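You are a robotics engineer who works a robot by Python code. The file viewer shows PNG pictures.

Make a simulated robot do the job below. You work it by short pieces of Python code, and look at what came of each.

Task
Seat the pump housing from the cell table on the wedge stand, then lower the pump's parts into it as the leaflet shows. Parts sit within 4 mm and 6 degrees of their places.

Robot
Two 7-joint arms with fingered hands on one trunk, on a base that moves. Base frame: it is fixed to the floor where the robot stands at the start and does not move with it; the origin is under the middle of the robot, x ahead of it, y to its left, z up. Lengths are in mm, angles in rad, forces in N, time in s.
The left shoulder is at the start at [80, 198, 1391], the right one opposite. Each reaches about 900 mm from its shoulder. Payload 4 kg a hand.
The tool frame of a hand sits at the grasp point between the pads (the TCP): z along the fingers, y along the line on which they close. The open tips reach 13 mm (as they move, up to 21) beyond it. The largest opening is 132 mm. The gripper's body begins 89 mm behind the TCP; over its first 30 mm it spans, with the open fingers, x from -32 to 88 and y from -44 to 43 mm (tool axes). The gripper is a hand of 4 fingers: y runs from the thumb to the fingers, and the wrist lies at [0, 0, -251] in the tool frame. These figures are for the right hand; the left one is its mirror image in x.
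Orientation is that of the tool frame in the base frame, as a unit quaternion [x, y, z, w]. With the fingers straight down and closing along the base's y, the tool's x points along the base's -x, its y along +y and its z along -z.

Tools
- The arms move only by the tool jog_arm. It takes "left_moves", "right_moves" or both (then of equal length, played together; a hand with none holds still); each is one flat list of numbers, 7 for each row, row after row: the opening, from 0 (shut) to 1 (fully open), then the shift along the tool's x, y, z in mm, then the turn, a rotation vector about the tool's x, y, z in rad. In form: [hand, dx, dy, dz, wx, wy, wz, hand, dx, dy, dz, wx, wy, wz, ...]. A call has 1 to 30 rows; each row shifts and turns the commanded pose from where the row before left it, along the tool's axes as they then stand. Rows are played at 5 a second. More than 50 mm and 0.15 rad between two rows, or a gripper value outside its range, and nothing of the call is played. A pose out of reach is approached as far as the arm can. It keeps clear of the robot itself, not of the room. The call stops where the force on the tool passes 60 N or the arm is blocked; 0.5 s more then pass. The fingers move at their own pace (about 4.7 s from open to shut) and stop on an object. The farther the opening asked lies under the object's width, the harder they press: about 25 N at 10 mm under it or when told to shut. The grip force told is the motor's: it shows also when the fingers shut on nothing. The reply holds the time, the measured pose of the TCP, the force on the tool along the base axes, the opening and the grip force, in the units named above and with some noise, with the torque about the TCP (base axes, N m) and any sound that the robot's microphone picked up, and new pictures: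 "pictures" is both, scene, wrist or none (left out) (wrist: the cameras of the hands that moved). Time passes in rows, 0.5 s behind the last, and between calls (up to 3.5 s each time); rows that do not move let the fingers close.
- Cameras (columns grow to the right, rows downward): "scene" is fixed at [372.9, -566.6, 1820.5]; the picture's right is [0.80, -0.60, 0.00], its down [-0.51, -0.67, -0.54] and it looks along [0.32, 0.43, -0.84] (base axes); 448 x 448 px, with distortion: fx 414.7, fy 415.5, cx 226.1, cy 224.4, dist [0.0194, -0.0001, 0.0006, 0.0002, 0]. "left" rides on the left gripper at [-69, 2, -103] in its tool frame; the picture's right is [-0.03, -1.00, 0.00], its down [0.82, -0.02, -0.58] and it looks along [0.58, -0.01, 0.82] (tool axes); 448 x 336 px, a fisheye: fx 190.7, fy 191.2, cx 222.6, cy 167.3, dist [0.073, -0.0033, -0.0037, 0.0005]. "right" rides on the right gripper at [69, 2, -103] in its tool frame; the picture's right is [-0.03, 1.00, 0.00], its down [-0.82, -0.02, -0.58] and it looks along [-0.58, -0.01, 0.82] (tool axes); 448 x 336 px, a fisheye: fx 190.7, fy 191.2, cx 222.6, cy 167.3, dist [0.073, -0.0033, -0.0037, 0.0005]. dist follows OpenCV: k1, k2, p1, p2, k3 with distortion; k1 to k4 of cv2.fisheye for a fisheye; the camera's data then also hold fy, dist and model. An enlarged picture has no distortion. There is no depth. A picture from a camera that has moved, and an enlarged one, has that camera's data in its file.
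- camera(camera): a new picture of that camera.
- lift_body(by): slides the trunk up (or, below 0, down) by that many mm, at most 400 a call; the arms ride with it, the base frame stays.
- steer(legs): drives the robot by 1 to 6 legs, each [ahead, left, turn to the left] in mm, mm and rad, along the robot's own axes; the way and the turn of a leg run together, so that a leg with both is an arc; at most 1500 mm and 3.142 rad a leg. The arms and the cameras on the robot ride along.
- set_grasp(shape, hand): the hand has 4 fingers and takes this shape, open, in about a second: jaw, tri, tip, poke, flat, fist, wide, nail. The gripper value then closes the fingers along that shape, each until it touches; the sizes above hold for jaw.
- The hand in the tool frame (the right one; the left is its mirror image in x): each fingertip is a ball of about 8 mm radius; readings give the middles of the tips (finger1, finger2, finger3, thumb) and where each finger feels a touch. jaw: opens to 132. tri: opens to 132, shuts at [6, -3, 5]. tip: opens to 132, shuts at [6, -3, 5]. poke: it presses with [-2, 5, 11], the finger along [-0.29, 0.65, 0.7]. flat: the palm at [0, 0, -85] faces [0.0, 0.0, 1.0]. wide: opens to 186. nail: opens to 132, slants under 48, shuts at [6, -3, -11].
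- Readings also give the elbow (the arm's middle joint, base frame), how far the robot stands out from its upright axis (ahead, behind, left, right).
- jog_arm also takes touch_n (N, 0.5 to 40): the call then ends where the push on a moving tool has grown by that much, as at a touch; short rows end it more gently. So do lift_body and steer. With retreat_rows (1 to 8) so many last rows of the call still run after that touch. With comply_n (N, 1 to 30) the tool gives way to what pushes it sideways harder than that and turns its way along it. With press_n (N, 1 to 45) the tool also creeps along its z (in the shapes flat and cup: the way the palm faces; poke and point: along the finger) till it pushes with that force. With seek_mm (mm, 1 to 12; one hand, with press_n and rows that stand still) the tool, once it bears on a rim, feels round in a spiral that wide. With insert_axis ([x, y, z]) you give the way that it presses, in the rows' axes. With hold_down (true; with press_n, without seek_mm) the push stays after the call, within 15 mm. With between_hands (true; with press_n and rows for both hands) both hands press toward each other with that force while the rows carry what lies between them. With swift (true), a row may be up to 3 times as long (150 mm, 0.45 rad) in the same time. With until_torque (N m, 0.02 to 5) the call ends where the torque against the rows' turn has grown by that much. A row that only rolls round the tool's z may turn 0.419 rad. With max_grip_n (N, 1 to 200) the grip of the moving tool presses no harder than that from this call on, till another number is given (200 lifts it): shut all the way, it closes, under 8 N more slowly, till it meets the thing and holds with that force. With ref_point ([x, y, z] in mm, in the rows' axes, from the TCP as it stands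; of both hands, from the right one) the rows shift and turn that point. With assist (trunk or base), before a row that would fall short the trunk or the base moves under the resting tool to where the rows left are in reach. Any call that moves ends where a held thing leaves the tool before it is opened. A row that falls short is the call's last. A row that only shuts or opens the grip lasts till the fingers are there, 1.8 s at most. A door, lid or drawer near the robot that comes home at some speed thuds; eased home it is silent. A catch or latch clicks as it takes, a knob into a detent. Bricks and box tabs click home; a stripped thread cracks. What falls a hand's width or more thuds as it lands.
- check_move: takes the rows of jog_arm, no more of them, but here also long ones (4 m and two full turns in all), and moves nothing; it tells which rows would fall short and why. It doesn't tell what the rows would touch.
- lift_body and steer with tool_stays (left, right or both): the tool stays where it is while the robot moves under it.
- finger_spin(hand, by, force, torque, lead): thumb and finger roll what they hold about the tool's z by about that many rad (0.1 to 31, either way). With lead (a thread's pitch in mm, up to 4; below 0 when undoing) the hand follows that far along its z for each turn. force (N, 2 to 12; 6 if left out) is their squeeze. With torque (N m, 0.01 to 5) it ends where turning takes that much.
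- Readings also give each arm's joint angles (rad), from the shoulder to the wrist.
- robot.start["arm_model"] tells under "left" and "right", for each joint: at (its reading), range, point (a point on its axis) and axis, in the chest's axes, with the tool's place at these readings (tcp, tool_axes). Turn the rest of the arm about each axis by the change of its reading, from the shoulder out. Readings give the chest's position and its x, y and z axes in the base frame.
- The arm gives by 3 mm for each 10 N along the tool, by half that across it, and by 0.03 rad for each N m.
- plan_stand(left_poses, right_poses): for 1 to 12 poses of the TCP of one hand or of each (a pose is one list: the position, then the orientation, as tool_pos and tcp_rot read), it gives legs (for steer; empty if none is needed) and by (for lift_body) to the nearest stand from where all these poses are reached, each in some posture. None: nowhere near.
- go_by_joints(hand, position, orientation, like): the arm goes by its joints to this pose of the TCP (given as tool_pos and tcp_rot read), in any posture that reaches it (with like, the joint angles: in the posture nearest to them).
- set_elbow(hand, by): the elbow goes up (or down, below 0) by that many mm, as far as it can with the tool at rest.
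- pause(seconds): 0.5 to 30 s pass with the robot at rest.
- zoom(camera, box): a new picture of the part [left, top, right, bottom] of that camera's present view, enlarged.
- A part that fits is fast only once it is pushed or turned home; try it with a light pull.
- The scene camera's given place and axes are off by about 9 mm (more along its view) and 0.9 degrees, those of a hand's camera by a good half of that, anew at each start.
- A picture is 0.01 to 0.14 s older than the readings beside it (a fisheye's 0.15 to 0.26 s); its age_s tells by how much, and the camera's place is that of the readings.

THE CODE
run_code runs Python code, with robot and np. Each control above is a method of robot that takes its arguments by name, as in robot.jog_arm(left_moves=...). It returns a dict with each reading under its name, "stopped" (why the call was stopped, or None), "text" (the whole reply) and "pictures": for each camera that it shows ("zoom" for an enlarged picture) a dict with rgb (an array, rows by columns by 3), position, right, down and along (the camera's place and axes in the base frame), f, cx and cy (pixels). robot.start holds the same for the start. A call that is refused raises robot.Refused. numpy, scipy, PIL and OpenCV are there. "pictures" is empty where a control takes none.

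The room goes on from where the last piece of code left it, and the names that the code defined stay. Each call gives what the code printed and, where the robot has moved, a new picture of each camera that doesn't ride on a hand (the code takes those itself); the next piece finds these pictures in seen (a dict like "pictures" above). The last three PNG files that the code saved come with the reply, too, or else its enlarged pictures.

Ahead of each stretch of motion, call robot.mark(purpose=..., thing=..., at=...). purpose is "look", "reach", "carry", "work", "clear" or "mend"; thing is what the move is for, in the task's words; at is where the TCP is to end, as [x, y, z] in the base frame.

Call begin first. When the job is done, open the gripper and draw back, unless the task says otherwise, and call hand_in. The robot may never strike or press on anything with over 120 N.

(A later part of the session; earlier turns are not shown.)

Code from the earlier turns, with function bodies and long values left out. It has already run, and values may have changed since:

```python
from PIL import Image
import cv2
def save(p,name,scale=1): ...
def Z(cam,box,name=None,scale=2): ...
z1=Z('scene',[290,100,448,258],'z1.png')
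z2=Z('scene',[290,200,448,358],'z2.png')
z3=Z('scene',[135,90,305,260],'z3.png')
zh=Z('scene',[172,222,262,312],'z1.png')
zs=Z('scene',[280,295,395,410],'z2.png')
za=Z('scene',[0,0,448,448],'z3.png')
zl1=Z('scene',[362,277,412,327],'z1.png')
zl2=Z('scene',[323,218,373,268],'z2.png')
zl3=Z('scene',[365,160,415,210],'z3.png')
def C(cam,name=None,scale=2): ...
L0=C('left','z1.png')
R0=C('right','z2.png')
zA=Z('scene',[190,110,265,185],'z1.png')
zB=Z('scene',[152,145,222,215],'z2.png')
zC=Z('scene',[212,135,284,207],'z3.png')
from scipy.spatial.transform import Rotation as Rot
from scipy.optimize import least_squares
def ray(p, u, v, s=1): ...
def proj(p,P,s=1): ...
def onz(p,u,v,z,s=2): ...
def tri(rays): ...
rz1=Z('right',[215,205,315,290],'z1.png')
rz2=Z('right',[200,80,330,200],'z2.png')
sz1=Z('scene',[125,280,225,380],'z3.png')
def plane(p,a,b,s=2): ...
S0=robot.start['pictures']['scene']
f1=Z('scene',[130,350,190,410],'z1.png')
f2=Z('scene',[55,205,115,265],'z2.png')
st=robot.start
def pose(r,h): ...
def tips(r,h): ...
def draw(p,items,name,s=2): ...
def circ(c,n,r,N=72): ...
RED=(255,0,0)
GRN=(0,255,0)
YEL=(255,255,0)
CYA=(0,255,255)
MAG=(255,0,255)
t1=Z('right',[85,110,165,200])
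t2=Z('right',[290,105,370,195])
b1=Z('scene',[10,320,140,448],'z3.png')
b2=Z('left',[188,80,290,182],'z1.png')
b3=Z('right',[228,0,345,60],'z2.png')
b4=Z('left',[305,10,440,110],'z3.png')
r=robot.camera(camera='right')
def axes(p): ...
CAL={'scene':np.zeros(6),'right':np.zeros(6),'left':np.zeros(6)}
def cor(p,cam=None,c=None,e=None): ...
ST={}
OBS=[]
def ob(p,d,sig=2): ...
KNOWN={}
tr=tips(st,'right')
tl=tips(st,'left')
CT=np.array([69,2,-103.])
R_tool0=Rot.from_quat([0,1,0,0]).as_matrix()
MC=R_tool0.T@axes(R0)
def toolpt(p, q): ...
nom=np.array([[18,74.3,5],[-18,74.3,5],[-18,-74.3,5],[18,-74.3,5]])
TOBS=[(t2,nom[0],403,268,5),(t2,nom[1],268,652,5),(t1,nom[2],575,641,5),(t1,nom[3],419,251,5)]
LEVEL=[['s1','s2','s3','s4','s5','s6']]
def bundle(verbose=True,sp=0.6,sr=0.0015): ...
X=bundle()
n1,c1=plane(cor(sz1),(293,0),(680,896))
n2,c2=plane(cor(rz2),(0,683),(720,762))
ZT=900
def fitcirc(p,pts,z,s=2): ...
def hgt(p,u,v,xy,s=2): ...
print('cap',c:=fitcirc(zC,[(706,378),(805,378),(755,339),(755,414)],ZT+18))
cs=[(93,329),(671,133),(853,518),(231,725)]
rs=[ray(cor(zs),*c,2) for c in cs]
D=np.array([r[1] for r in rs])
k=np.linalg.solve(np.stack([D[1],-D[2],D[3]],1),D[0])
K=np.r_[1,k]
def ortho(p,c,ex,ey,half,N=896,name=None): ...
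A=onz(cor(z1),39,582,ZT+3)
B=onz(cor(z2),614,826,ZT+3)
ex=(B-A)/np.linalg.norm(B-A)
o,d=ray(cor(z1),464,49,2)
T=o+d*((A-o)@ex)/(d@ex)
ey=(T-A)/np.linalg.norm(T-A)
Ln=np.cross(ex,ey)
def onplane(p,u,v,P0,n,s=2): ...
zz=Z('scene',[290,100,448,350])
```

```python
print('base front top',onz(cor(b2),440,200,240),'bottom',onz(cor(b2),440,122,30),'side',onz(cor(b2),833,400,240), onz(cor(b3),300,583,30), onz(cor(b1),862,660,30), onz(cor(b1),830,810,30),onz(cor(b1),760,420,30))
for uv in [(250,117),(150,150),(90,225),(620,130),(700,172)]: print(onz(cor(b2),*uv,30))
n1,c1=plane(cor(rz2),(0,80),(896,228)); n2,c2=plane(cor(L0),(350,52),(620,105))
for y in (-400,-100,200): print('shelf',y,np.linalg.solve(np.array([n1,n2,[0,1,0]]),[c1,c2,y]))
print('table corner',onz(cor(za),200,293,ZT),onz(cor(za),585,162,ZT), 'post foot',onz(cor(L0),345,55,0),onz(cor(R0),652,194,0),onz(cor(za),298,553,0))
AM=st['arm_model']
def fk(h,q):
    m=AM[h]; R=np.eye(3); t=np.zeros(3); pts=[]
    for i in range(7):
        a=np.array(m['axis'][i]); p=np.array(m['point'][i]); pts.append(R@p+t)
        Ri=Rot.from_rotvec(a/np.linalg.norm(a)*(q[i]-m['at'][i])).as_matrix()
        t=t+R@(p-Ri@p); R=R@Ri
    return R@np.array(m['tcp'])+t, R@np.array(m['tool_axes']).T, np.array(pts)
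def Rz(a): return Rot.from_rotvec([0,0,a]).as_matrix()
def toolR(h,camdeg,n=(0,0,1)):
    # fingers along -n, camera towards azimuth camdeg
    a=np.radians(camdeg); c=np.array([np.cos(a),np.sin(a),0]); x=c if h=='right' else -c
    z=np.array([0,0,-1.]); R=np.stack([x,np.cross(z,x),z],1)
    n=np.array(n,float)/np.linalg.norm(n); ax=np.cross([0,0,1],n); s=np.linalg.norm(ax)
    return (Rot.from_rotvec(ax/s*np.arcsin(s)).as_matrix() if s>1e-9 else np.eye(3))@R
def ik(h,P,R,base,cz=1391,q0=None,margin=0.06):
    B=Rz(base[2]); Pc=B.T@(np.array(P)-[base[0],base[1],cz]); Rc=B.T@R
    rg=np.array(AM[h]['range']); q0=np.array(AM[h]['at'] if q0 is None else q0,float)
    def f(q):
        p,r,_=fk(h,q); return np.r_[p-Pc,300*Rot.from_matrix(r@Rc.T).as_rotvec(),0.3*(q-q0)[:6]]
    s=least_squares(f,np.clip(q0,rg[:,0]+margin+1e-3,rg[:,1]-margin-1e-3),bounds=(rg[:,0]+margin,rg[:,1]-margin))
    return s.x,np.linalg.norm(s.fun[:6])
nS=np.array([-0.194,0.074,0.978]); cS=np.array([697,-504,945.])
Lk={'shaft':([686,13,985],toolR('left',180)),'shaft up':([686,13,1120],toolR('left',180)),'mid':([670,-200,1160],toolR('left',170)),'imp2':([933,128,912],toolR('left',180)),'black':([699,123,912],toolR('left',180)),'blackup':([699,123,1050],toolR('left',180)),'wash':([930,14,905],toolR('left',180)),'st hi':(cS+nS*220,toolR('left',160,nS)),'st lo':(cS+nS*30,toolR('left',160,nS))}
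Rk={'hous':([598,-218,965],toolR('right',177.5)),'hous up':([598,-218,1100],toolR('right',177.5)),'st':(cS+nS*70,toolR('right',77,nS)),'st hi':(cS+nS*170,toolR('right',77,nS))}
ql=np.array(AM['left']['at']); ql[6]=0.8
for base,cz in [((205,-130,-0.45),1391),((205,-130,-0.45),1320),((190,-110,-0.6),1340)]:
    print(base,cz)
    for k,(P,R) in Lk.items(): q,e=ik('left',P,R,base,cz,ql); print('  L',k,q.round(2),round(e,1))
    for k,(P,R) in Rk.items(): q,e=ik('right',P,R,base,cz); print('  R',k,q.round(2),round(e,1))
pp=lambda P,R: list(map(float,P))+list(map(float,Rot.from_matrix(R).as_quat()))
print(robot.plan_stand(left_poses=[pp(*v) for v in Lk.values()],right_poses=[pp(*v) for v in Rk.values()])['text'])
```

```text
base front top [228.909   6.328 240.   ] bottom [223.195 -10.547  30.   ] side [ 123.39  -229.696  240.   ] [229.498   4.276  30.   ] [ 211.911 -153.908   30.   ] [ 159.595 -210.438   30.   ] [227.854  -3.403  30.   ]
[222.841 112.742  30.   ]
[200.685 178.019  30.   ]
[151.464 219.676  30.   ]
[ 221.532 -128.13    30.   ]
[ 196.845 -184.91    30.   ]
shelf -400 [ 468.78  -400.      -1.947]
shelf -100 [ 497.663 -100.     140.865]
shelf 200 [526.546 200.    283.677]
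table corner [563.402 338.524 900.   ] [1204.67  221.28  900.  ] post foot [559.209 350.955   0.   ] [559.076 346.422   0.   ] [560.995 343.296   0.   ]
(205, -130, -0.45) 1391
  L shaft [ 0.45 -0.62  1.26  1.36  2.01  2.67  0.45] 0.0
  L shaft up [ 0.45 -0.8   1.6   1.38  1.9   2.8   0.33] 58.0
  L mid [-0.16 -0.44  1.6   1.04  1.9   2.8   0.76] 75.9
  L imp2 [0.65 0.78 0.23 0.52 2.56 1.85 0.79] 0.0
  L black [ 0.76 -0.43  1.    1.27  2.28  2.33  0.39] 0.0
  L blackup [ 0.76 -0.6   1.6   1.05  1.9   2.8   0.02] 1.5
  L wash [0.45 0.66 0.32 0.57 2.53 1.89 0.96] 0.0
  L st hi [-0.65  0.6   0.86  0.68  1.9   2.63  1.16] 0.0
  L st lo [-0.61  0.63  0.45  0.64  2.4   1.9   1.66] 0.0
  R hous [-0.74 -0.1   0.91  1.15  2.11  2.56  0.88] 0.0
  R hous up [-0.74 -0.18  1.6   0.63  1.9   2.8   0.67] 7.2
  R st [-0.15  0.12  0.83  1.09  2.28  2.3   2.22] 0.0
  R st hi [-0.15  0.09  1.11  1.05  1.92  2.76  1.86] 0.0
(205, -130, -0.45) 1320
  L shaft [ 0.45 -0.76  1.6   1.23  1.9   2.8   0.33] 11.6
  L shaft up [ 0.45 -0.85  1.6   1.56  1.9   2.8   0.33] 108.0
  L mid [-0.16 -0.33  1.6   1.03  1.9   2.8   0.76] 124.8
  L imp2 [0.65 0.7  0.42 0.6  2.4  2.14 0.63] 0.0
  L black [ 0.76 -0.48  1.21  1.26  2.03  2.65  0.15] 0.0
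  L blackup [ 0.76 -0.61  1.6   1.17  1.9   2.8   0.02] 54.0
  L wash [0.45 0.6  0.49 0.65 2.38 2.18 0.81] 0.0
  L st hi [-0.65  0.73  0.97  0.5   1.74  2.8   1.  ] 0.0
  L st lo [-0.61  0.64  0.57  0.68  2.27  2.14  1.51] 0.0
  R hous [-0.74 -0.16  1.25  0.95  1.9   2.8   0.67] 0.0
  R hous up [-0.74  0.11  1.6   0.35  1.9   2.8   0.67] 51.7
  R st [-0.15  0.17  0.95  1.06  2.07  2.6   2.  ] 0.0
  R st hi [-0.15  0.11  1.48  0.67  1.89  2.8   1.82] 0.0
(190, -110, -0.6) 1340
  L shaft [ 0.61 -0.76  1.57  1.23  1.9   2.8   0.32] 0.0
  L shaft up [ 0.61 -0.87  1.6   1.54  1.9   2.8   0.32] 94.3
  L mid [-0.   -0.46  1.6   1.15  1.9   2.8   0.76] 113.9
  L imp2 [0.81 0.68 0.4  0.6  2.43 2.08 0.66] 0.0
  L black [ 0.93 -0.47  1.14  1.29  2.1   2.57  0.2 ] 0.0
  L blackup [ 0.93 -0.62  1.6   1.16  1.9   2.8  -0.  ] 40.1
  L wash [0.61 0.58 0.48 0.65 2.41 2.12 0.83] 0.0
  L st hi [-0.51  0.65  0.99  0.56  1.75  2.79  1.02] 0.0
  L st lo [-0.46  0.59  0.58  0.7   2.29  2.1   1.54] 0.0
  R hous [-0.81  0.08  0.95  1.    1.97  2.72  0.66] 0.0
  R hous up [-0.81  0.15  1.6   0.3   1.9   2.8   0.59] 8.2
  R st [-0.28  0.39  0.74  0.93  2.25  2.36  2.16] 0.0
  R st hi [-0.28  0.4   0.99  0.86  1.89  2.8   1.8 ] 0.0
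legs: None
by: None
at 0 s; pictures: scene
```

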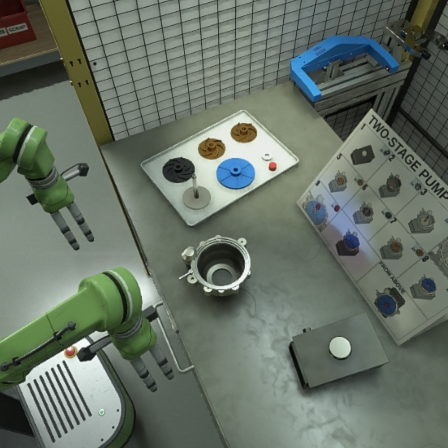

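```python
from scipy.interpolate import PchipInterpolator, CubicSpline
from scipy.spatial.transform import Slerp
LAST=st
CMD={h:[pose(st,h)[0],pose(st,h)[1].as_matrix(),1.0] for h in('left','right')}
def path(h,wps,step=35,astep=0.14,n=None,ease=True,start=None):
    # wps: list of (P,R,opening); smooth path from the commanded pose
    P0,R0_,g0=start or CMD[h]
    Ps=np.array([P0]+[w[0] for w in wps],float); Rs=Rot.from_matrix(np.array([R0_]+[w[1] for w in wps])); G=np.array([g0]+[w[2] for w in wps],float)
    seg=np.array([max(np.linalg.norm(Ps[i+1]-Ps[i])/step,(Rs[i].inv()*Rs[i+1]).magnitude()/astep,0.3) for i in range(len(wps))])
    s=np.r_[0,np.cumsum(seg)]; f=PchipInterpolator(s,Ps); sl=Slerp(s,Rs)
    N=n or int(np.ceil(s[-1]+(1 if ease and s[-1]>2 else 0)))
    w=np.ones(N)
    if ease and N>3: w[0]=w[-1]=0.5
    t=np.minimum(np.cumsum(w)/w.sum()*s[-1],s[-1])
    return [(f(u),sl(u).as_matrix(),float(np.interp(u,s,G))) for u in t]
def rows(h,poses,start=None):
    P,R,_=start or CMD[h]; out=[]
    for P2,R2,g in poses:
        out+= [float(np.clip(g,0,1))]+list(map(float,R.T@(P2-P)))+list(map(float,Rot.from_matrix(R.T@R2).as_rotvec())); P,R=P2,R2
    return out
def rep(r,hs=('left','right')):
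    print('t',r.get('t'),'stopped:',r['stopped'])
    for h in hs:
        P,R=pose(r,h)
        print(h,'pos',P,'d_cmd',(P-CMD[h][0]).round(1),'drot',((R*Rot.from_matrix(CMD[h][1]).inv()).as_rotvec()*1000).round(0),'F',r[h+'_contact_force'],'T',r[h+'_wrist_torque'],'w',r[h+'_gripper_width'],'gf',r[h+'_grip_force'])
        print('   tips',np.array(r[h+'_fingertips']).tolist(),'q',r[h+'_joint angles'])
    known=set(st.keys())
    for k in r:
        if k not in known: print('  ',k,':',r[k])
    print('   chest',r.get('chest position'))
def go(left=None,right=None,quiet=False,**kw):
    global LAST
    a={}
    if left: a['left_moves']=rows('left',left)
    if right: a['right_moves']=rows('right',right)
    r=robot.jog_arm(**a,**kw); LAST=r
    for h,ps in(('left',left),('right',right)):
        if ps: CMD[h]=[np.array(ps[-1][0],float),ps[-1][1],ps[-1][2]]
    if not quiet: rep(r,[h for h,ps in(('left',left),('right',right)) if ps])
    return r
def sync(h,r=None):
    P,R=pose(r or LAST,h); CMD[h][0]=P; CMD[h][1]=R.as_matrix()
BASE=(185,-75,-0.7)
for k,(P,R) in Lk.items(): q,e=ik('left',P,R,BASE,1391,ql); print('  L',k,q.round(2),round(e,1))
for k,(P,R) in Rk.items(): q,e=ik('right',P,R,BASE,1391); print('  R',k,q.round(2),round(e,1))
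for rad in (220,260,300,350,400,450,500,550,600):
    zs_=[z for z in range(900,1250,10) if ik('left',[78+rad,198,z],toolR('left',180),(0,0,0),1391,ql,margin=0.03)[1]<0.5]
    print(rad,min(zs_),max(zs_))
def torobot(P,R,b=BASE): B=Rz(b[2]); return B.T@(np.array(P,float)-[b[0],b[1],0]),B.T@R
print(robot.check_move(right_moves=rows('right',[(*torobot(*v),1.0) for v in [([598,-218,1060],toolR('right',177.5)),Rk['hous'],Rk['st hi'],Rk['st']]]),left_moves=rows('left',[(np.array([280,350,1000.]),toolR('left',100),1.0)]*4))['text'])
```

```text
L shaft [ 0.66 -0.66  1.27  1.4   2.01  2.68  0.48] 0.0
  L shaft up [ 0.66 -0.87  1.6   1.45  1.9   2.8   0.37] 58.7
  L mid [ 0.05 -0.46  1.6   1.06  1.9   2.8   0.8 ] 76.5
  L imp2 [0.88 0.67 0.33 0.57 2.52 1.91 0.77] 0.0
  L black [ 0.99 -0.49  1.01  1.32  2.27  2.34  0.41] 0.0
  L blackup [ 0.99 -0.67  1.6   1.12  1.9   2.8   0.04] 4.5
  L wash [0.68 0.58 0.39 0.61 2.51 1.94 0.96] 0.0
  L st hi [-0.43  0.63  0.83  0.67  1.91  2.61  1.2 ] 0.0
  L st lo [-0.38  0.66  0.43  0.62  2.4   1.89  1.69] 0.0
  R hous [-0.82  0.17  0.75  0.98  2.2   2.44  0.8 ] 0.0
  R hous up [-0.82  0.15  1.32  0.58  1.9   2.8   0.5 ] 0.0
  R st [-0.32  0.55  0.53  0.79  2.45  2.05  2.3 ] 0.0
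  R st hi [-0.32  0.53  0.72  0.87  2.19  2.47  2.03] 0.0
220 900 1020
260 900 1040
300 900 1040
350 900 1050
400 900 1070
450 900 1120
500 900 1200
550 900 1230
600 900 1240
left hand would fall short: row 1, 2, 3, 4 (row 1: the arm would meet the robot's body; short by 136.0 mm and 0.855 rad; no clear posture reaches the last pose from here; it does with the base -100.0 mm ahead and 0.0 to the left; it does with the tool turned by [0.052, -0.262, 0.0] rad about the base axes; with assist the robot looks for a place from which the rows are in reach)
right hand would fall short: row 1, 2, 3 (row 1: the arm would meet the robot's body; short by 430.0 mm and 0.628 rad; another posture of the arm reaches the last pose; with assist the robot looks for a place from which the rows are in reach)
left fingertips at the last pose, as now bent (base frame): [[202.0, 355.0, 997.0], [208.0, 319.0, 997.0], [354.0, 345.0, 997.0], [348.0, 381.0, 997.0]]
right fingertips at the last pose, as now bent (base frame): [[711.0, 47.0, 1026.0], [727.0, 15.0, 1027.0], [598.0, -52.0, 996.0], [582.0, -20.0, 995.0]]
at 0 s; pictures: scene
```

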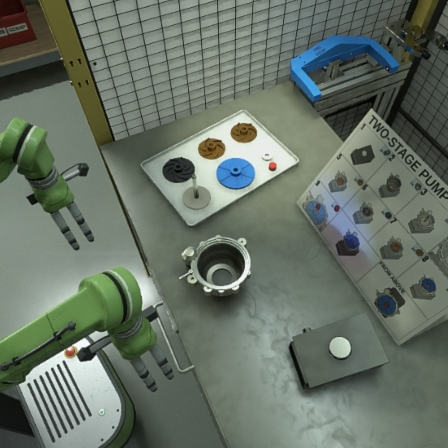

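```python
def chk(left=None,right=None,full=False):
    a={}
    if left: a['left_moves']=rows('left',left)
    if right: a['right_moves']=rows('right',right)
    r=robot.check_move(**a); t=r['text']
    return t if full else ' | '.join(l[:150] for l in t.split('\n') if 'fingertips' not in l)
for az in (20,40,57):
    for rad in (280,320,360,420):
        P=np.array([80+rad*np.cos(np.radians(az)),198+rad*np.sin(np.radians(az)),1000])
        P2=P.copy(); P2[2]=912
        print('L',az,rad,chk(left=path('left',[(P,toolR('left',az+120),1)],n=10)+[(P2,toolR('left',az+120),1)]))
PL=np.array([400,400,1000.])
for az in (15,25,35,47):
    for rad in (420,480):
        P=np.array([80+rad*np.cos(np.radians(az)),-198+rad*np.sin(np.radians(az)),1060])
        P2=P.copy(); P2[2]=965
        print('R',az,rad,chk(left=path('left',[(PL,toolR('left',60),1)],n=11),right=path('right',[(P,toolR('right',180+az),1)],n=10)+[(P2,toolR('right',180+az),1)]))
```

```text
L 20 280 left hand would fall short: row 7, 8, 9, 10, 11 (row 7: the arm would meet the robot's body; short by 9.0 mm and 0.105 rad; another posture of the arm
L 20 320 every row is in reach
L 20 360 every row is in reach
L 20 420 every row is in reach
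L 40 280 left hand would fall short: row 5, 6, 7, 8, 9, 10, 11 (row 5: the arm would meet the robot's body; short by 7.0 mm and 0.07 rad; another posture of th
L 40 320 left hand would fall short: row 5, 6, 7, 8, 9, 10, 11 (row 5: the arm would meet the robot's body; short by 18.0 mm and 0.157 rad; another posture of 
L 40 360 left hand would fall short: row 5, 6, 7, 8, 9, 10, 11 (row 5: the arm would meet the robot's body; short by 26.0 mm and 0.209 rad; another posture of 
L 40 420 every row is in reach
L 57 280 left hand would fall short: row 5, 6, 7, 8, 9, 10, 11 (row 5: the arm would meet the robot's body; short by 41.0 mm and 0.349 rad; another posture of 
L 57 320 left hand would fall short: row 4, 5, 6, 7, 8, 9, 10, 11 (row 4: the arm would meet the robot's body; short by 11.0 mm and 0.087 rad; another posture 
L 57 360 left hand would fall short: row 4, 5, 6, 7, 8, 9, 10, 11 (row 4: the arm would meet the robot's body; short by 23.0 mm and 0.175 rad; another posture 
L 57 420 left hand would fall short: row 4, 5, 6, 7, 8, 9, 10, 11 (row 4: the arm would meet the robot's body; short by 40.0 mm and 0.262 rad; another posture 
R 15 420 every row is in reach
R 15 480 every row is in reach
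R 25 420 right hand would fall short: row 2 (row 2: the arm would meet the robot's body; short by 16.0 mm and 0.017 rad; another posture of the arm reaches the
R 25 480 every row is in reach
R 35 420 right hand would fall short: row 2, 3, 4, 5, 6, 7, 8, 9, 10, 11 (row 2: the arm would meet the robot's body; short by 35.0 mm and 0.07 rad; no clear p
R 35 480 every row is in reach
R 47 420 right hand would fall short: row 1, 2, 3, 4, 5, 6, 7, 8, 9, 10, 11 (row 1: the arm would meet the robot's body; short by 7.0 mm and 0.017 rad; no clea
R 47 480 right hand would fall short: row 1, 2, 3, 4, 5, 6, 7, 8, 9, 10, 11 (row 1: the arm would meet the robot's body; short by 12.0 mm and 0.017 rad; no cle
at 0 s; pictures: scene
```

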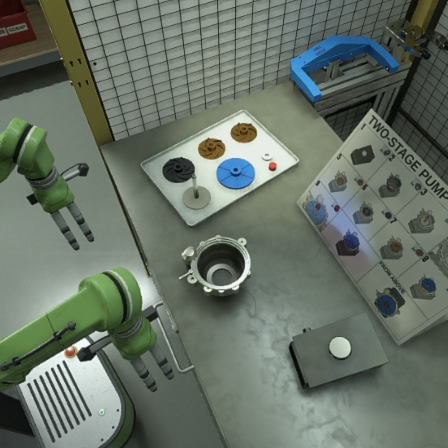

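```python
PARTS=dict(shaft=[686,13,985],washer=[930,14,912],imp1=[820,134,922],black=[699,123,920],imp2=[933,128,922],cover=[820,17,922],cap=[914,-29,916])
def tiltv(az,deg): a=np.radians(az); t=np.radians(deg); return np.array([np.cos(a)*np.sin(t),np.sin(a)*np.sin(t),np.cos(t)])
for b in [(215,-130,-0.3),(220,-140,-0.2),(205,-130,-0.4)]:
    print(b, 'shoulder',np.array(b[:2])+(Rz(b[2])@[80,198,0])[:2])
    for k,P in PARTS.items():
        P=np.array(P,float)
        w=[(*torobot(P+[0,0,60],toolR('left',160),b),1),(*torobot(P,toolR('left',160),b),1)]
        ps=path('left',w[:1],n=10)+[w[1],w[0]]
        print('  ',k,chk(left=ps))
    w=[(*torobot([720,-150,1100],toolR('left',120,nS),b),1),(*torobot(cS+nS*215,toolR('left',120,nS),b),1),(*torobot(cS+nS*40,toolR('left',120,nS),b),1)]
    print('   stand',chk(left=path('left',w[:2],n=12)+[w[2]]))
```

```text
(215, -130, -0.3) shoulder [349.94   35.515]
   shaft left hand would fall short: row 8, 9, 10, 11, 12 (row 8: the arm would meet the robot's body; short by 6.0 mm and 0.105 rad; another posture of the ar
   washer every row is in reach
   imp1 every row is in reach
   black every row is in reach
   imp2 every row is in reach
   cover every row is in reach
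   cap every row is in reach
   stand every row is in reach
(220, -140, -0.2) shoulder [337.742  38.16 ]
   shaft every row is in reach
   washer every row is in reach
   imp1 every row is in reach
   black every row is in reach
   imp2 every row is in reach
   cover every row is in reach
   cap every row is in reach
   stand every row is in reach
(205, -130, -0.4) shoulder [355.79   21.217]
   shaft left hand would fall short: row 3, 4, 5, 6, 7, 8, 9, 10, 11, 12 (row 3: joint 3, 7 at its end (1 is at the shoulder); short by 13.0 mm and 0.175 rad; 
   washer left hand would fall short: row 3, 4, 5, 6, 7, 8, 9, 10, 11, 12 (row 3: joint 3, 7 at its end (1 is at the shoulder); short by 20.0 mm and 0.157 rad; 
   imp1 left hand would fall short: row 3, 4, 5, 6, 7, 8, 9, 10, 11, 12 (row 3: joint 3, 7 at its end (1 is at the shoulder); short by 26.0 mm and 0.209 rad; 
   black left hand would fall short: row 3, 4, 5, 6, 7, 8, 9, 10, 11, 12 (row 3: joint 3, 7 at its end (1 is at the shoulder); short by 18.0 mm and 0.175 rad; 
   imp2 left hand would fall short: row 3, 4, 5, 6, 7, 8, 9, 10, 11, 12 (row 3: joint 3, 7 at its end (1 is at the shoulder); short by 33.0 mm and 0.227 rad; 
   cover left hand would fall short: row 3, 4, 5, 6, 7, 8, 9, 10, 11, 12 (row 3: joint 3, 7 at its end (1 is at the shoulder); short by 15.0 mm and 0.157 rad; 
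   cap left hand would fall short: row 3, 4, 5, 6, 7, 8, 9, 10, 11, 12 (row 3: joint 3, 7 at its end (1 is at the shoulder); short by 14.0 mm and 0.122 rad; 
   stand every row is in reach
at 0 s; pictures: scene
```

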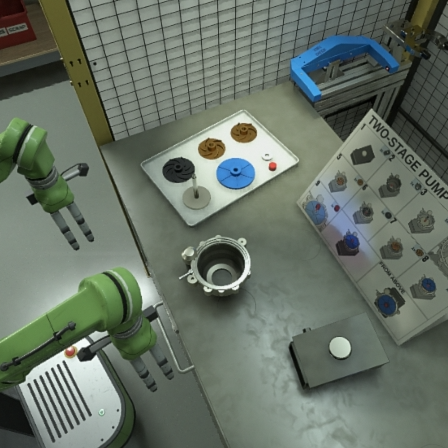

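```python
Rh=toolR('right',177.5)
ps=path('right',[([460,-253,1035],toolR('right',179),1),([597.5,-217.7,1045],Rh,1)])
print(chk(right=ps))
robot.mark(purpose='reach',thing='pump housing',at=[597.5,-217.7,970])
r=robot.set_grasp(shape='wide',hand='right'); rep(r,['right'])
r=go(right=ps,pictures='wrist')
print(r['text'])
R1=C('right','z1.png'); R1['cam']='right'; R1['st']='R1'
print(R1['position'])
```

```text
every row is in reach
t 0.9 stopped: None
right pos [ 365.9 -277.1  985.6] d_cmd [ 0.  -0.2 -0.1] drot [0. 2. 0.] F [0.3, -0.5, -0.6] T [0.04, 0.01, 0.0] w 185.2 gf 0.0
   tips [[17.5, 102.6, -12.4], [-17.6, 102.3, -11.8], [-18.0, -102.4, -11.2], [18.3, -101.9, -14.0]] q [0.271, -0.691, 1.211, 1.517, 1.925, 2.777, 0.082]
   chest [2.2, 0.0, 1390.9]
t 3.9 stopped: None
right pos [ 597.3 -218.  1045.5] d_cmd [-0.2 -0.3  0.5] drot [-2. -2.  6.] F [0.2, -0.6, 0.1] T [0.02, 0.01, 0.03] w 185.2 gf 0.1
   tips [[17.5, 102.6, -12.4], [-17.6, 102.3, -11.8], [-18.0, -102.4, -11.2], [18.0, -102.3, -13.5]] q [0.037, 0.34, 0.794, 0.894, 1.967, 2.728, 0.4]
   right joints allow a turn about the tool's z of : [2.618, -3.84]
   chest [2.8, 0.1, 1393.9]
t: 3.9
left_tool_pos: [379.0, 88.9, 986.0]
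left_tcp_rot: [0.0, 1.0, -0.001, -0.001]
left_contact_force: [0.1, 0.4, -1.2]
left_wrist_torque: [0.01, -0.03, -0.02]
left_gripper_width: 131.8
left_grip_force: 0.1
left_shape: jaw
left_fingertips: [[-18.2, 73.8, 5.3], [18.3, 74.8, 5.1], [18.6, -74.2, 5.2], [-18.2, -73.9, 4.7]]
left_joint angles: [-0.353, -0.641, 1.241, 1.412, 1.995, 2.697, -2.365]
left_elbow: [100.1, 190.6, 1143.8]
right_tool_pos: [597.3, -218.0, 1045.5]
right_tcp_rot: [0.019, 1.0, -0.001, 0.001]
right_contact_force: [0.2, -0.6, 0.1]
right_wrist_torque: [0.02, 0.01, 0.03]
right_gripper_width: 185.2
right_grip_force: 0.1
right_shape: wide
right_fingertips: [[17.5, 102.6, -12.4], [-17.6, 102.3, -11.8], [-18.0, -102.4, -11.2], [18.0, -102.3, -13.5]]
right_joint angles: [0.037, 0.34, 0.794, 0.894, 1.967, 2.728, 0.4]
right_elbow: [302.9, -205.7, 1198.3]
right joints allow a turn about the tool's z of: [2.618, -3.84]
trunk travel left (down, up): [-800.0, 40.0]
robot x, y, heading: [2.9, 0.5, 0.002]
stands out: [653.0, 275.0, 303.0, 331.0]
chest position: [2.8, 0.1, 1393.9]
chest axes: [[1.0, 0.0, -0.0021], [0.0, 1.0, 0.0003], [0.0021, -0.0003, 1.0]]
[ 527.6 -213.6 1150.5]
at 4 s; pictures: scene, z1.png
```

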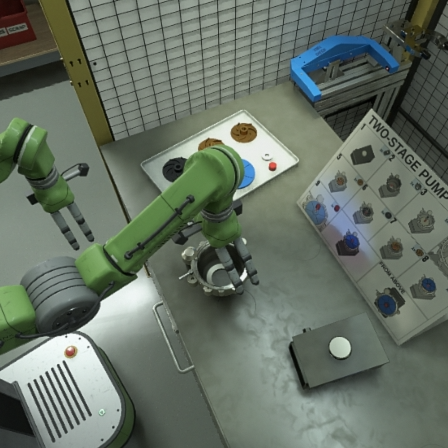

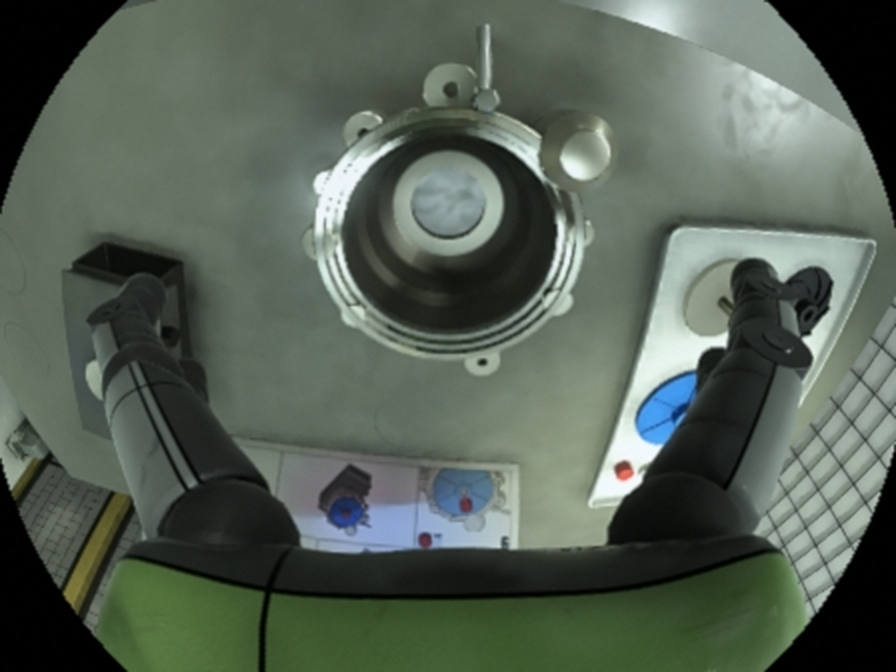

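```python
def ZZ(cam,box,name=None,stn=None,scale=2):
    p=Z(cam,box,name,scale); p['cam']=cam
    if stn: p['st']=stn
    return p
h1=ZZ('right',[135,8,320,193],'z1.png','R1')
h2=ZZ('right',[25,115,110,200],'z2.png','R1')
h3=ZZ('right',[200,170,330,280],'z3.png','R1')
print(h1['along'],h2['along'],h2['f'],h2['cx'])
```

```text
[ 0.578 -0.039 -0.815] [ 0.578 -0.039 -0.815] 515.5 783.4
at 4 s; pictures: z1.png, z2.png, z3.png
```

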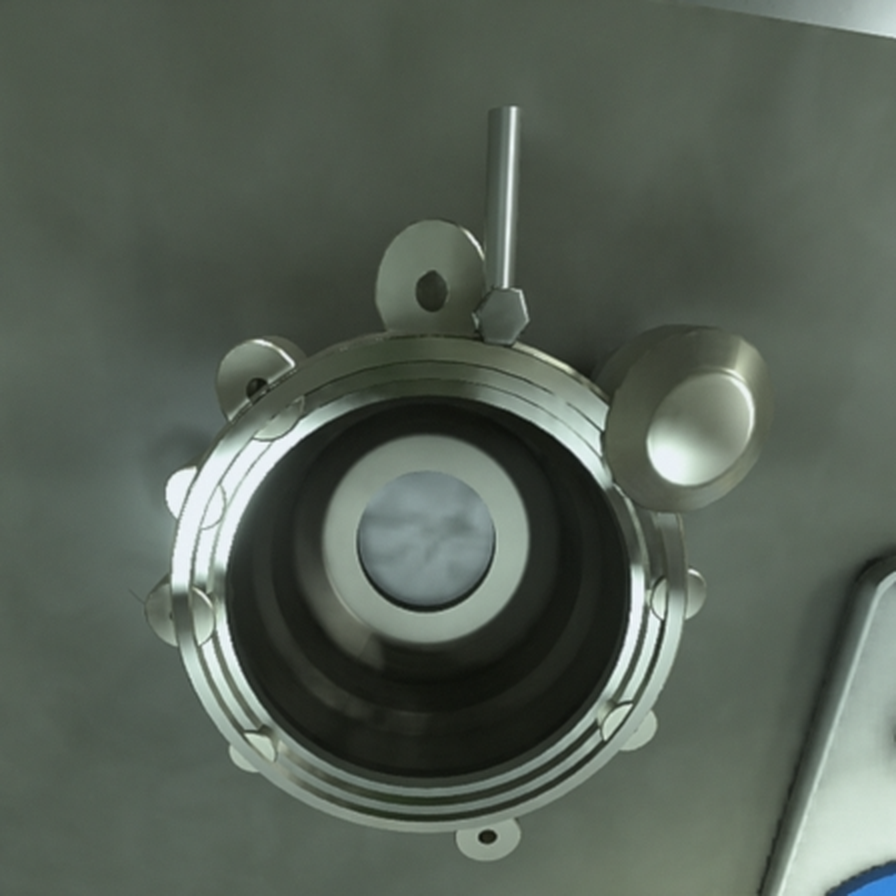

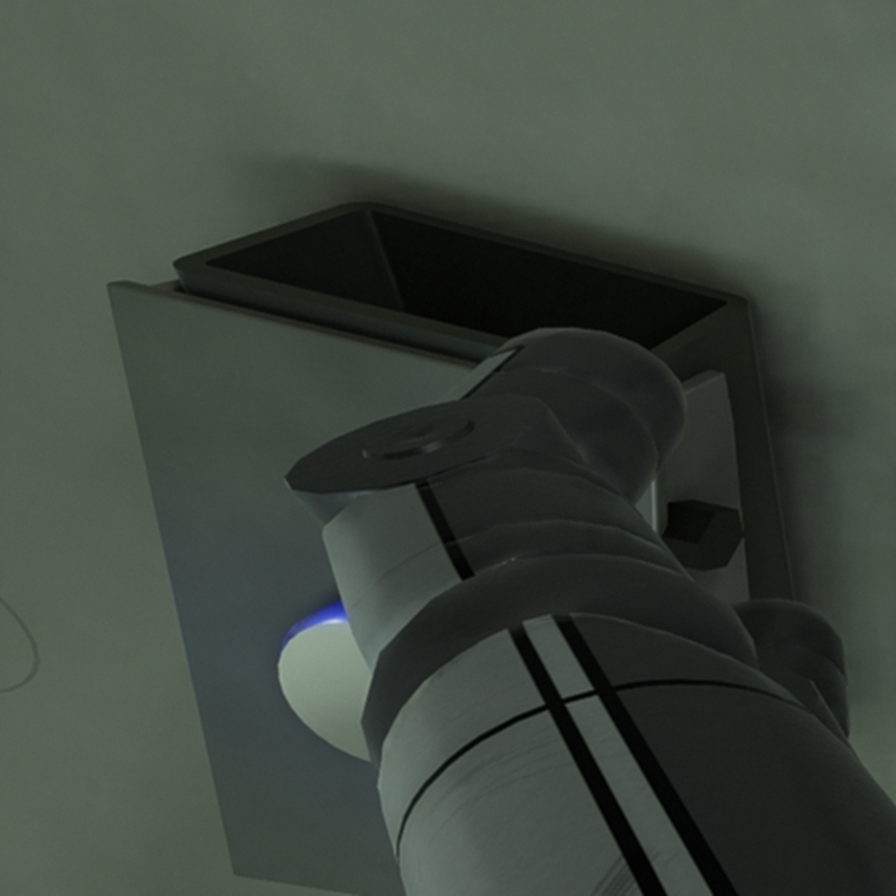

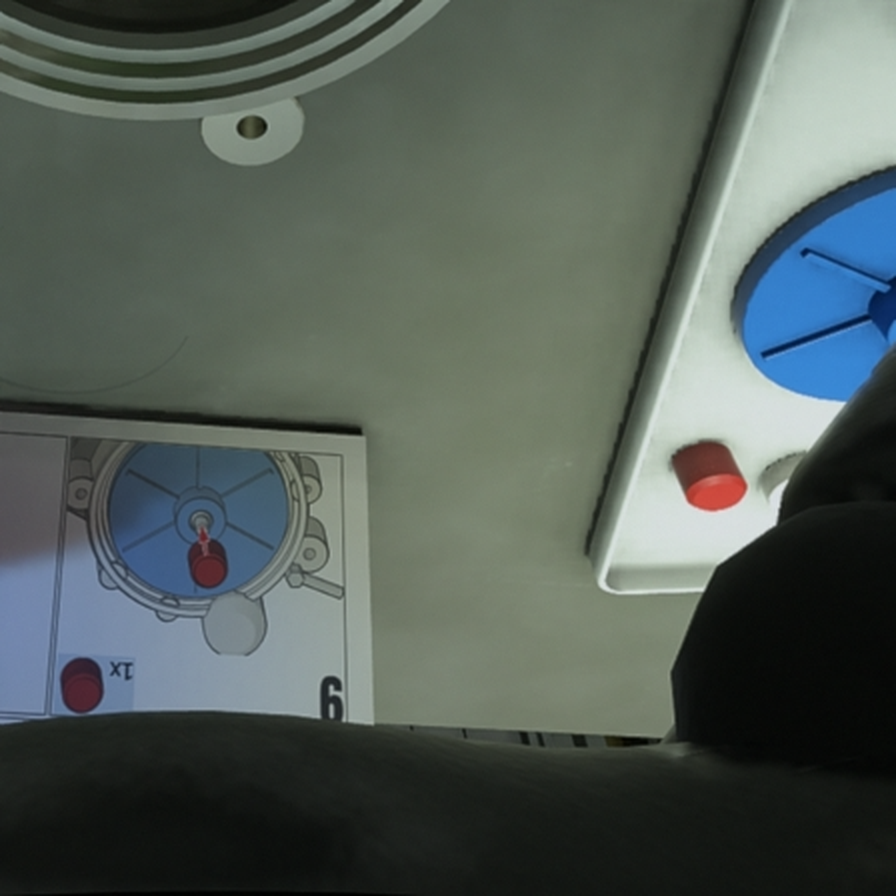

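```python
ob(h1,dict(lug0=(431,290),hex0=(501,315),lug1=(487,836))); ob(h1,dict(lev0=(504,108)),3); ob(zh,dict(lug1=(695,197)))
ob(h3,dict(lug1=(252,127),leafA=(365,436),cap=(716,493),rib1=(806,252),rib2=(765,357)))
ob(z1,dict(leafA=(39,582))); ob(zC,dict(cap=(755,374),rib1=(321,638),rib2=(501,530)))
ob(zs,dict(c3=(231,725),c2=(853,518))); ob(h2,dict(c3=(108,286),c2=(234,874)),3)
X=bundle()
for k in ('lug0','lug1','hex0','c2','c3','leafA','cap','rib1','rib2'): print(k,X[k].round(1))
d=X['c2']-X['c3']; print('len',np.linalg.norm(d),'slope',np.degrees(np.arcsin(d[2]/np.linalg.norm(d))),'az',np.degrees(np.arctan2(d[1],d[0])))
def fit3(views,c0,r0,n=(0,0,1),fixz=None,freen=False):
    n=np.array(n,float)
    def f(x):
        out=[]; nn=n+np.r_[x[4:6],0] if freen else n; nn=nn/np.linalg.norm(nn)
        for p,pts in views:
            q=cor(p)
            for u,v in pts:
                o,dd=ray(q,u,v,2); P=o+dd*((x[:3]-o)@nn)/(dd@nn); out.append(np.linalg.norm(P-x[:3])-x[3])
        if fixz is not None: out.append((x[2]-fixz)*10)
        return np.array(out)
    s=least_squares(f,np.r_[c0,r0,[0,0] if freen else []]); return s.x.round(3),round(float(np.std(s.fun)),2)
print('rim out',fit3([(zh,[(190,410),(780,410),(480,148),(490,675),(690,222),(270,590)]),(h1,[(171,590),(688,590),(430,831),(430,335)])],[601,-217,990],65))
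print('rim in',fit3([(zh,[(249,430),(728,430),(485,221),(490,638)]),(h1,[(226,590),(631,590),(430,395),(430,778)])],[601,-217,990],52))
print('hole',fit3([(zh,[(392,555),(597,555),(495,461),(420,621),(570,618)]),(h1,[(357,540),(496,540),(427,470),(427,612)])],[601,-217,905],25))
h4=ZZ('right',[325,105,440,200],'z1.png','R1')
f3=ZZ('scene',[195,225,270,300]); draw(cor(f3),[('ball',t,8,RED) for t in tips(LAST,'right')],'z2.png')
```

```text
tip [-1.4  3.6] tip [ 2.8 -7.5] tip [-3.9 -6.1] tip [-0.7  6.7] 
cost 15.374489490107685 67
scene [-4.   7.1 10.9] [ -5.3 -14.7  -9.6] +- [2.8 2.8 2.9] [3.1 3.2 2.1]
right [-1.   5.3 -2.7] [ 2.1 -2.9  1.4] +- [0.6 0.5 0.3] [3.4 3.1 1.9]
left [ 0.3 -0.1 -3. ] [3.5 4.1 0.3] +- [2.5 1.9 1.8] [3.6 4.1 3.3]
L0 [ 0. -0.  0.] [-0.2 -0.2  0.1]
R0 [0.  0.2 0.3] [0.3 0.1 0.1]
R1 [ 0.3  0.3 -0.1] [ 0.3 -0.4 -0.3]
lug0 [ 529.2 -212.7  987.9]
lug1 [ 670.1 -203.1  987.5]
hex0 [ 534.  -199.6  995.8]
c2 [ 738.1 -581.5  987.8]
c3 [ 592.1 -525.3  951. ]
leafA [ 889.  -157.7  905.9]
cap [911.9 -29.7 919.9]
rib1 [792.7 -27.3 913.8]
rib2 [842.2 -27.3 914.1]
len 160.73624422022732 slope 13.241633107894348 az -21.070485935015764
rim out (array([ 600.934, -217.403,  988.511,   64.974]), 0.27)
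rim in (array([ 600.741, -217.701,  978.187,   52.897]), 0.83)
hole (array([ 601.304, -217.74 ,  908.738,   24.435]), 0.12)
at 4 s; pictures: z1.png, z2.png
```

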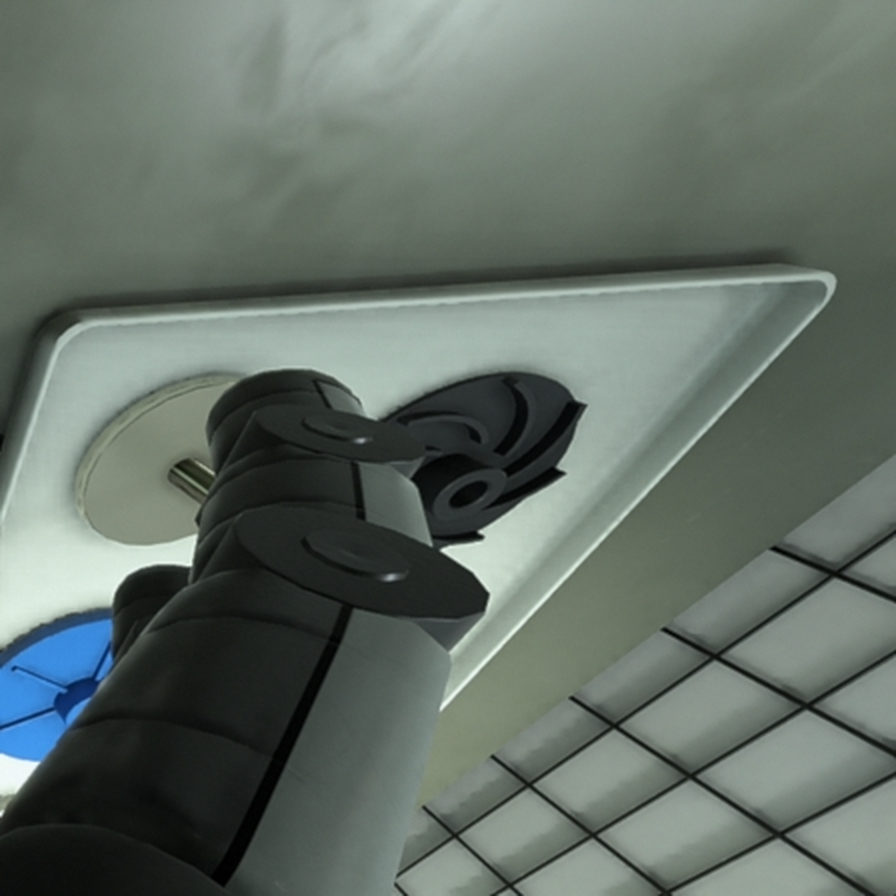

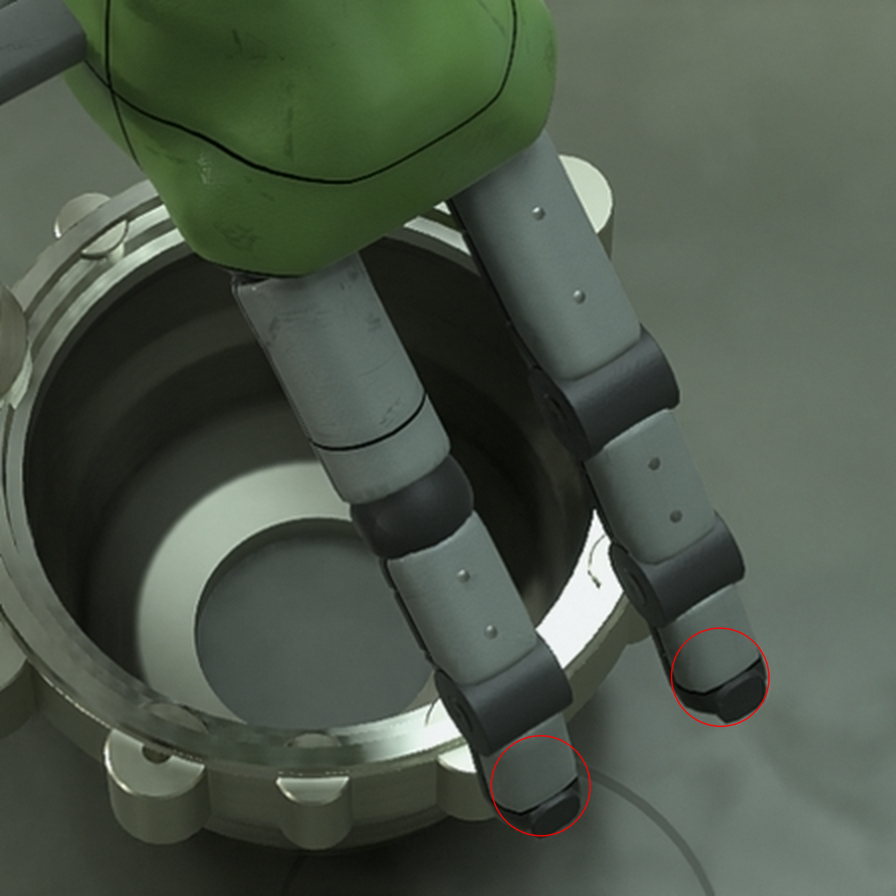

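```python
def intool(p,u,v,x,hand='right'):
    o,d=ray(cor(p,e=np.zeros(6)),u,v,2); Rt=axes(p)@MCs[hand].T
    ot=Rt.T@(o-p['position'])+CTs[hand]; dt=Rt.T@d
    return ot+dt*(x-ot[0])/dt[0]
MCs={'right':MC,'left':R_tool0.T@axes(L0)}; CTs={'right':CT,'left':np.array([-69,2,-103.])}
print('jaw',intool(t2,560,283,27.5),intool(t2,728,545,29))
print('wide',intool(h4,338,428,27.5),intool(h4,357,556,29))
c=np.array([601,-217.6,0])
items=[('line',circ(c+[0,0,z],[0,0,1],r_),col) for z,r_,col in [(989,65,RED),(965,65,GRN),(945,60,YEL),(920,50,CYA),(903,42,MAG)]]
draw(cor(rz1),items,'z1.png')
```

```text
jaw [ 27.5    68.267 -19.678] [ 29.     56.109 -51.608]
wide [ 27.5    87.744 -33.441] [ 29.     65.381 -60.306]
at 4 s; pictures: z1.png
```

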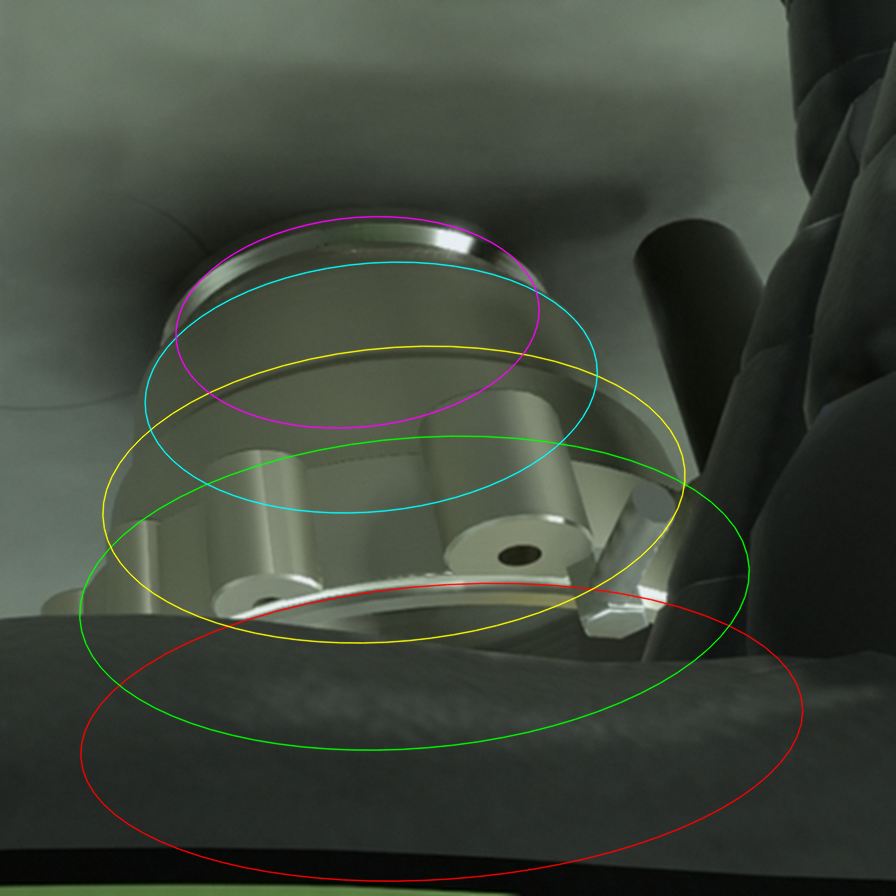

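```python
ps=path('right',[([597.2,-217.5,978],Rh,0.84)],step=15)
r=go(right=ps,touch_n=8)
R2=C('right','z1.png'); R2['cam']='right'; R2['st']='R2'
g1=ZZ('right',[290,100,390,200],'z2.png','R2')
f4=ZZ('scene',[175,220,275,320],'z3.png')
```

```text
t 7.1 stopped: None
right pos [ 596.4 -218.2  981.4] d_cmd [-0.8 -0.7  3.4] drot [-2. -2.  4.] F [-0.7, -0.1, -0.9] T [-0.02, 0.0, -0.04] w 153.6 gf 0.1
   tips [[17.6, 86.7, -1.9], [-17.6, 87.4, -1.2], [-18.0, -86.7, -1.8], [18.2, -86.4, -2.6]] q [0.038, 0.375, 0.525, 1.023, 2.171, 2.478, 0.602]
   right joints allow a turn about the tool's z of : [2.443, -3.84]
   chest [2.8, 0.1, 1393.9]
at 7 s; pictures: scene, z1.png, z2.png, z3.png
```

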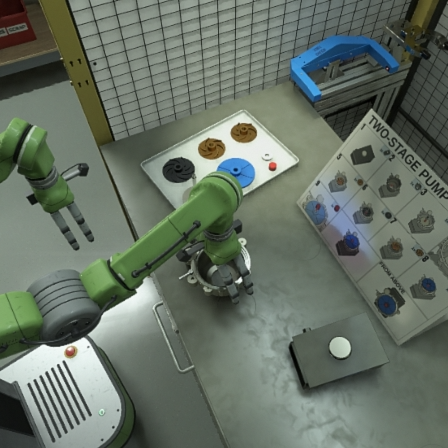

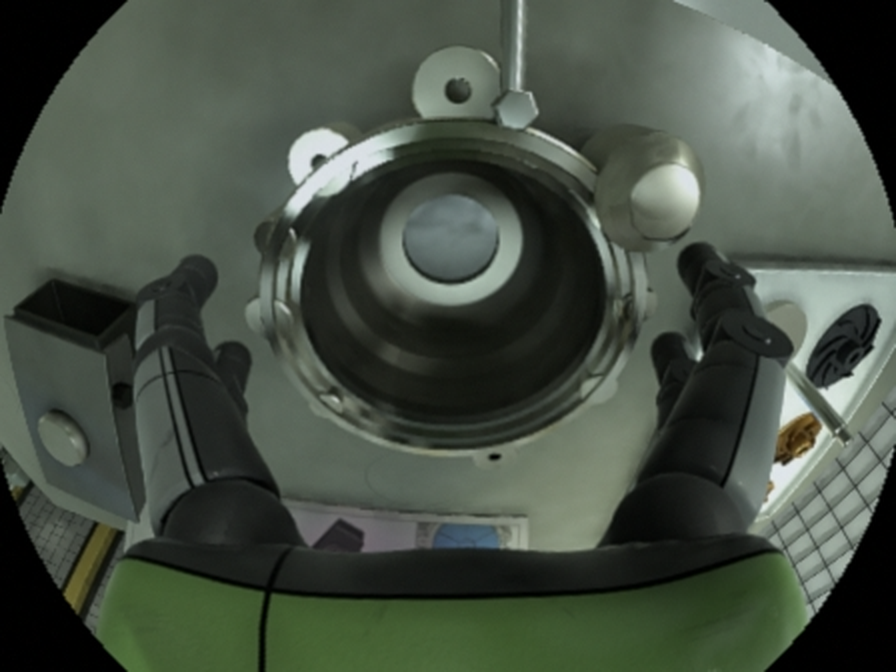

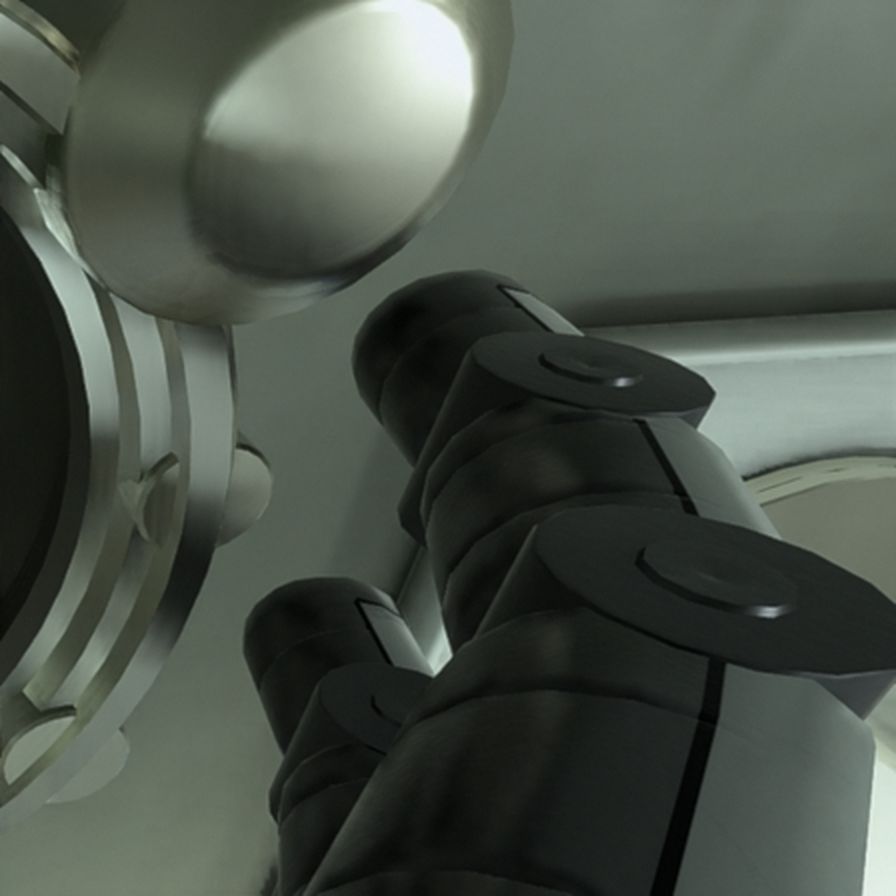

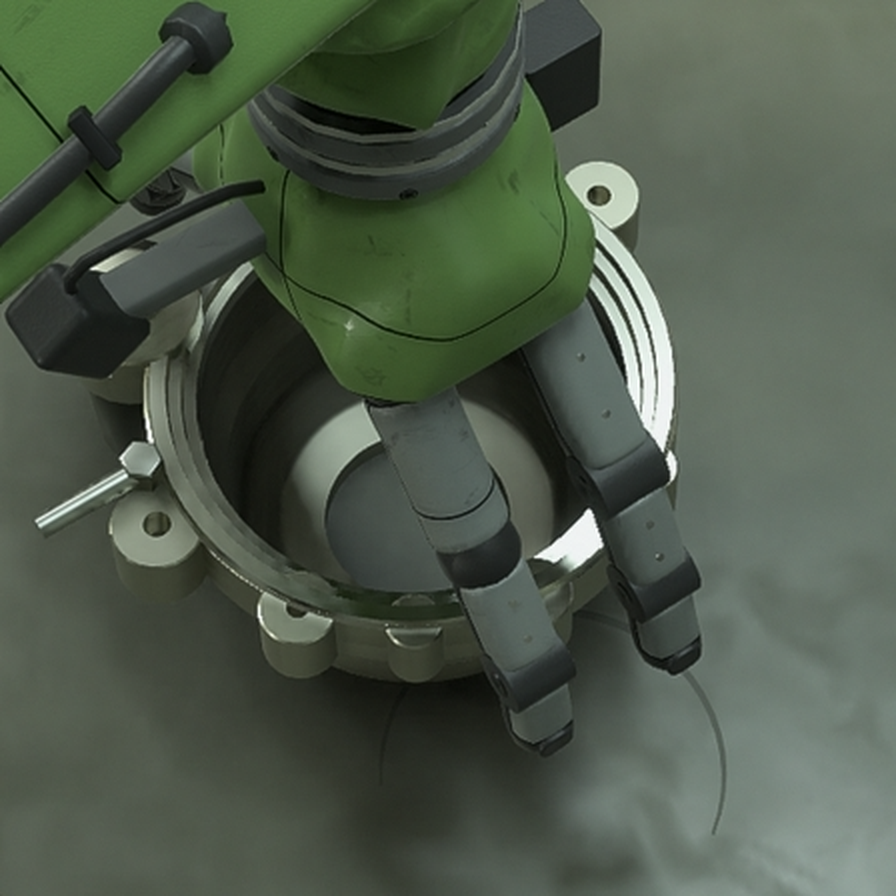

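```python
print(R2['position'], R2['position']-(CMD['right'][0]+CMD['right'][1]@CT))
print('wide',intool(g1,590,368,27.5),intool(g1,715,577,29))
g2=ZZ('right',[0,135,100,265],'z1.png','R2')
g3=ZZ('right',[370,140,448,240],'z2.png','R2')
g4=ZZ('right',[115,15,340,240],'z3.png','R2')
print(g2['along'],g2['f'],g2['cx'],g2['cy'])
```

```text
[ 527.7 -214.8 1084.4] [-0.653 -2.308  3.4  ]
wide [ 27.5    77.738 -26.567] [ 29.     62.288 -56.75 ]
[ 0.577 -0.038 -0.816] 185.0 396.5 51.2
at 7 s; pictures: z1.png, z2.png, z3.png
```

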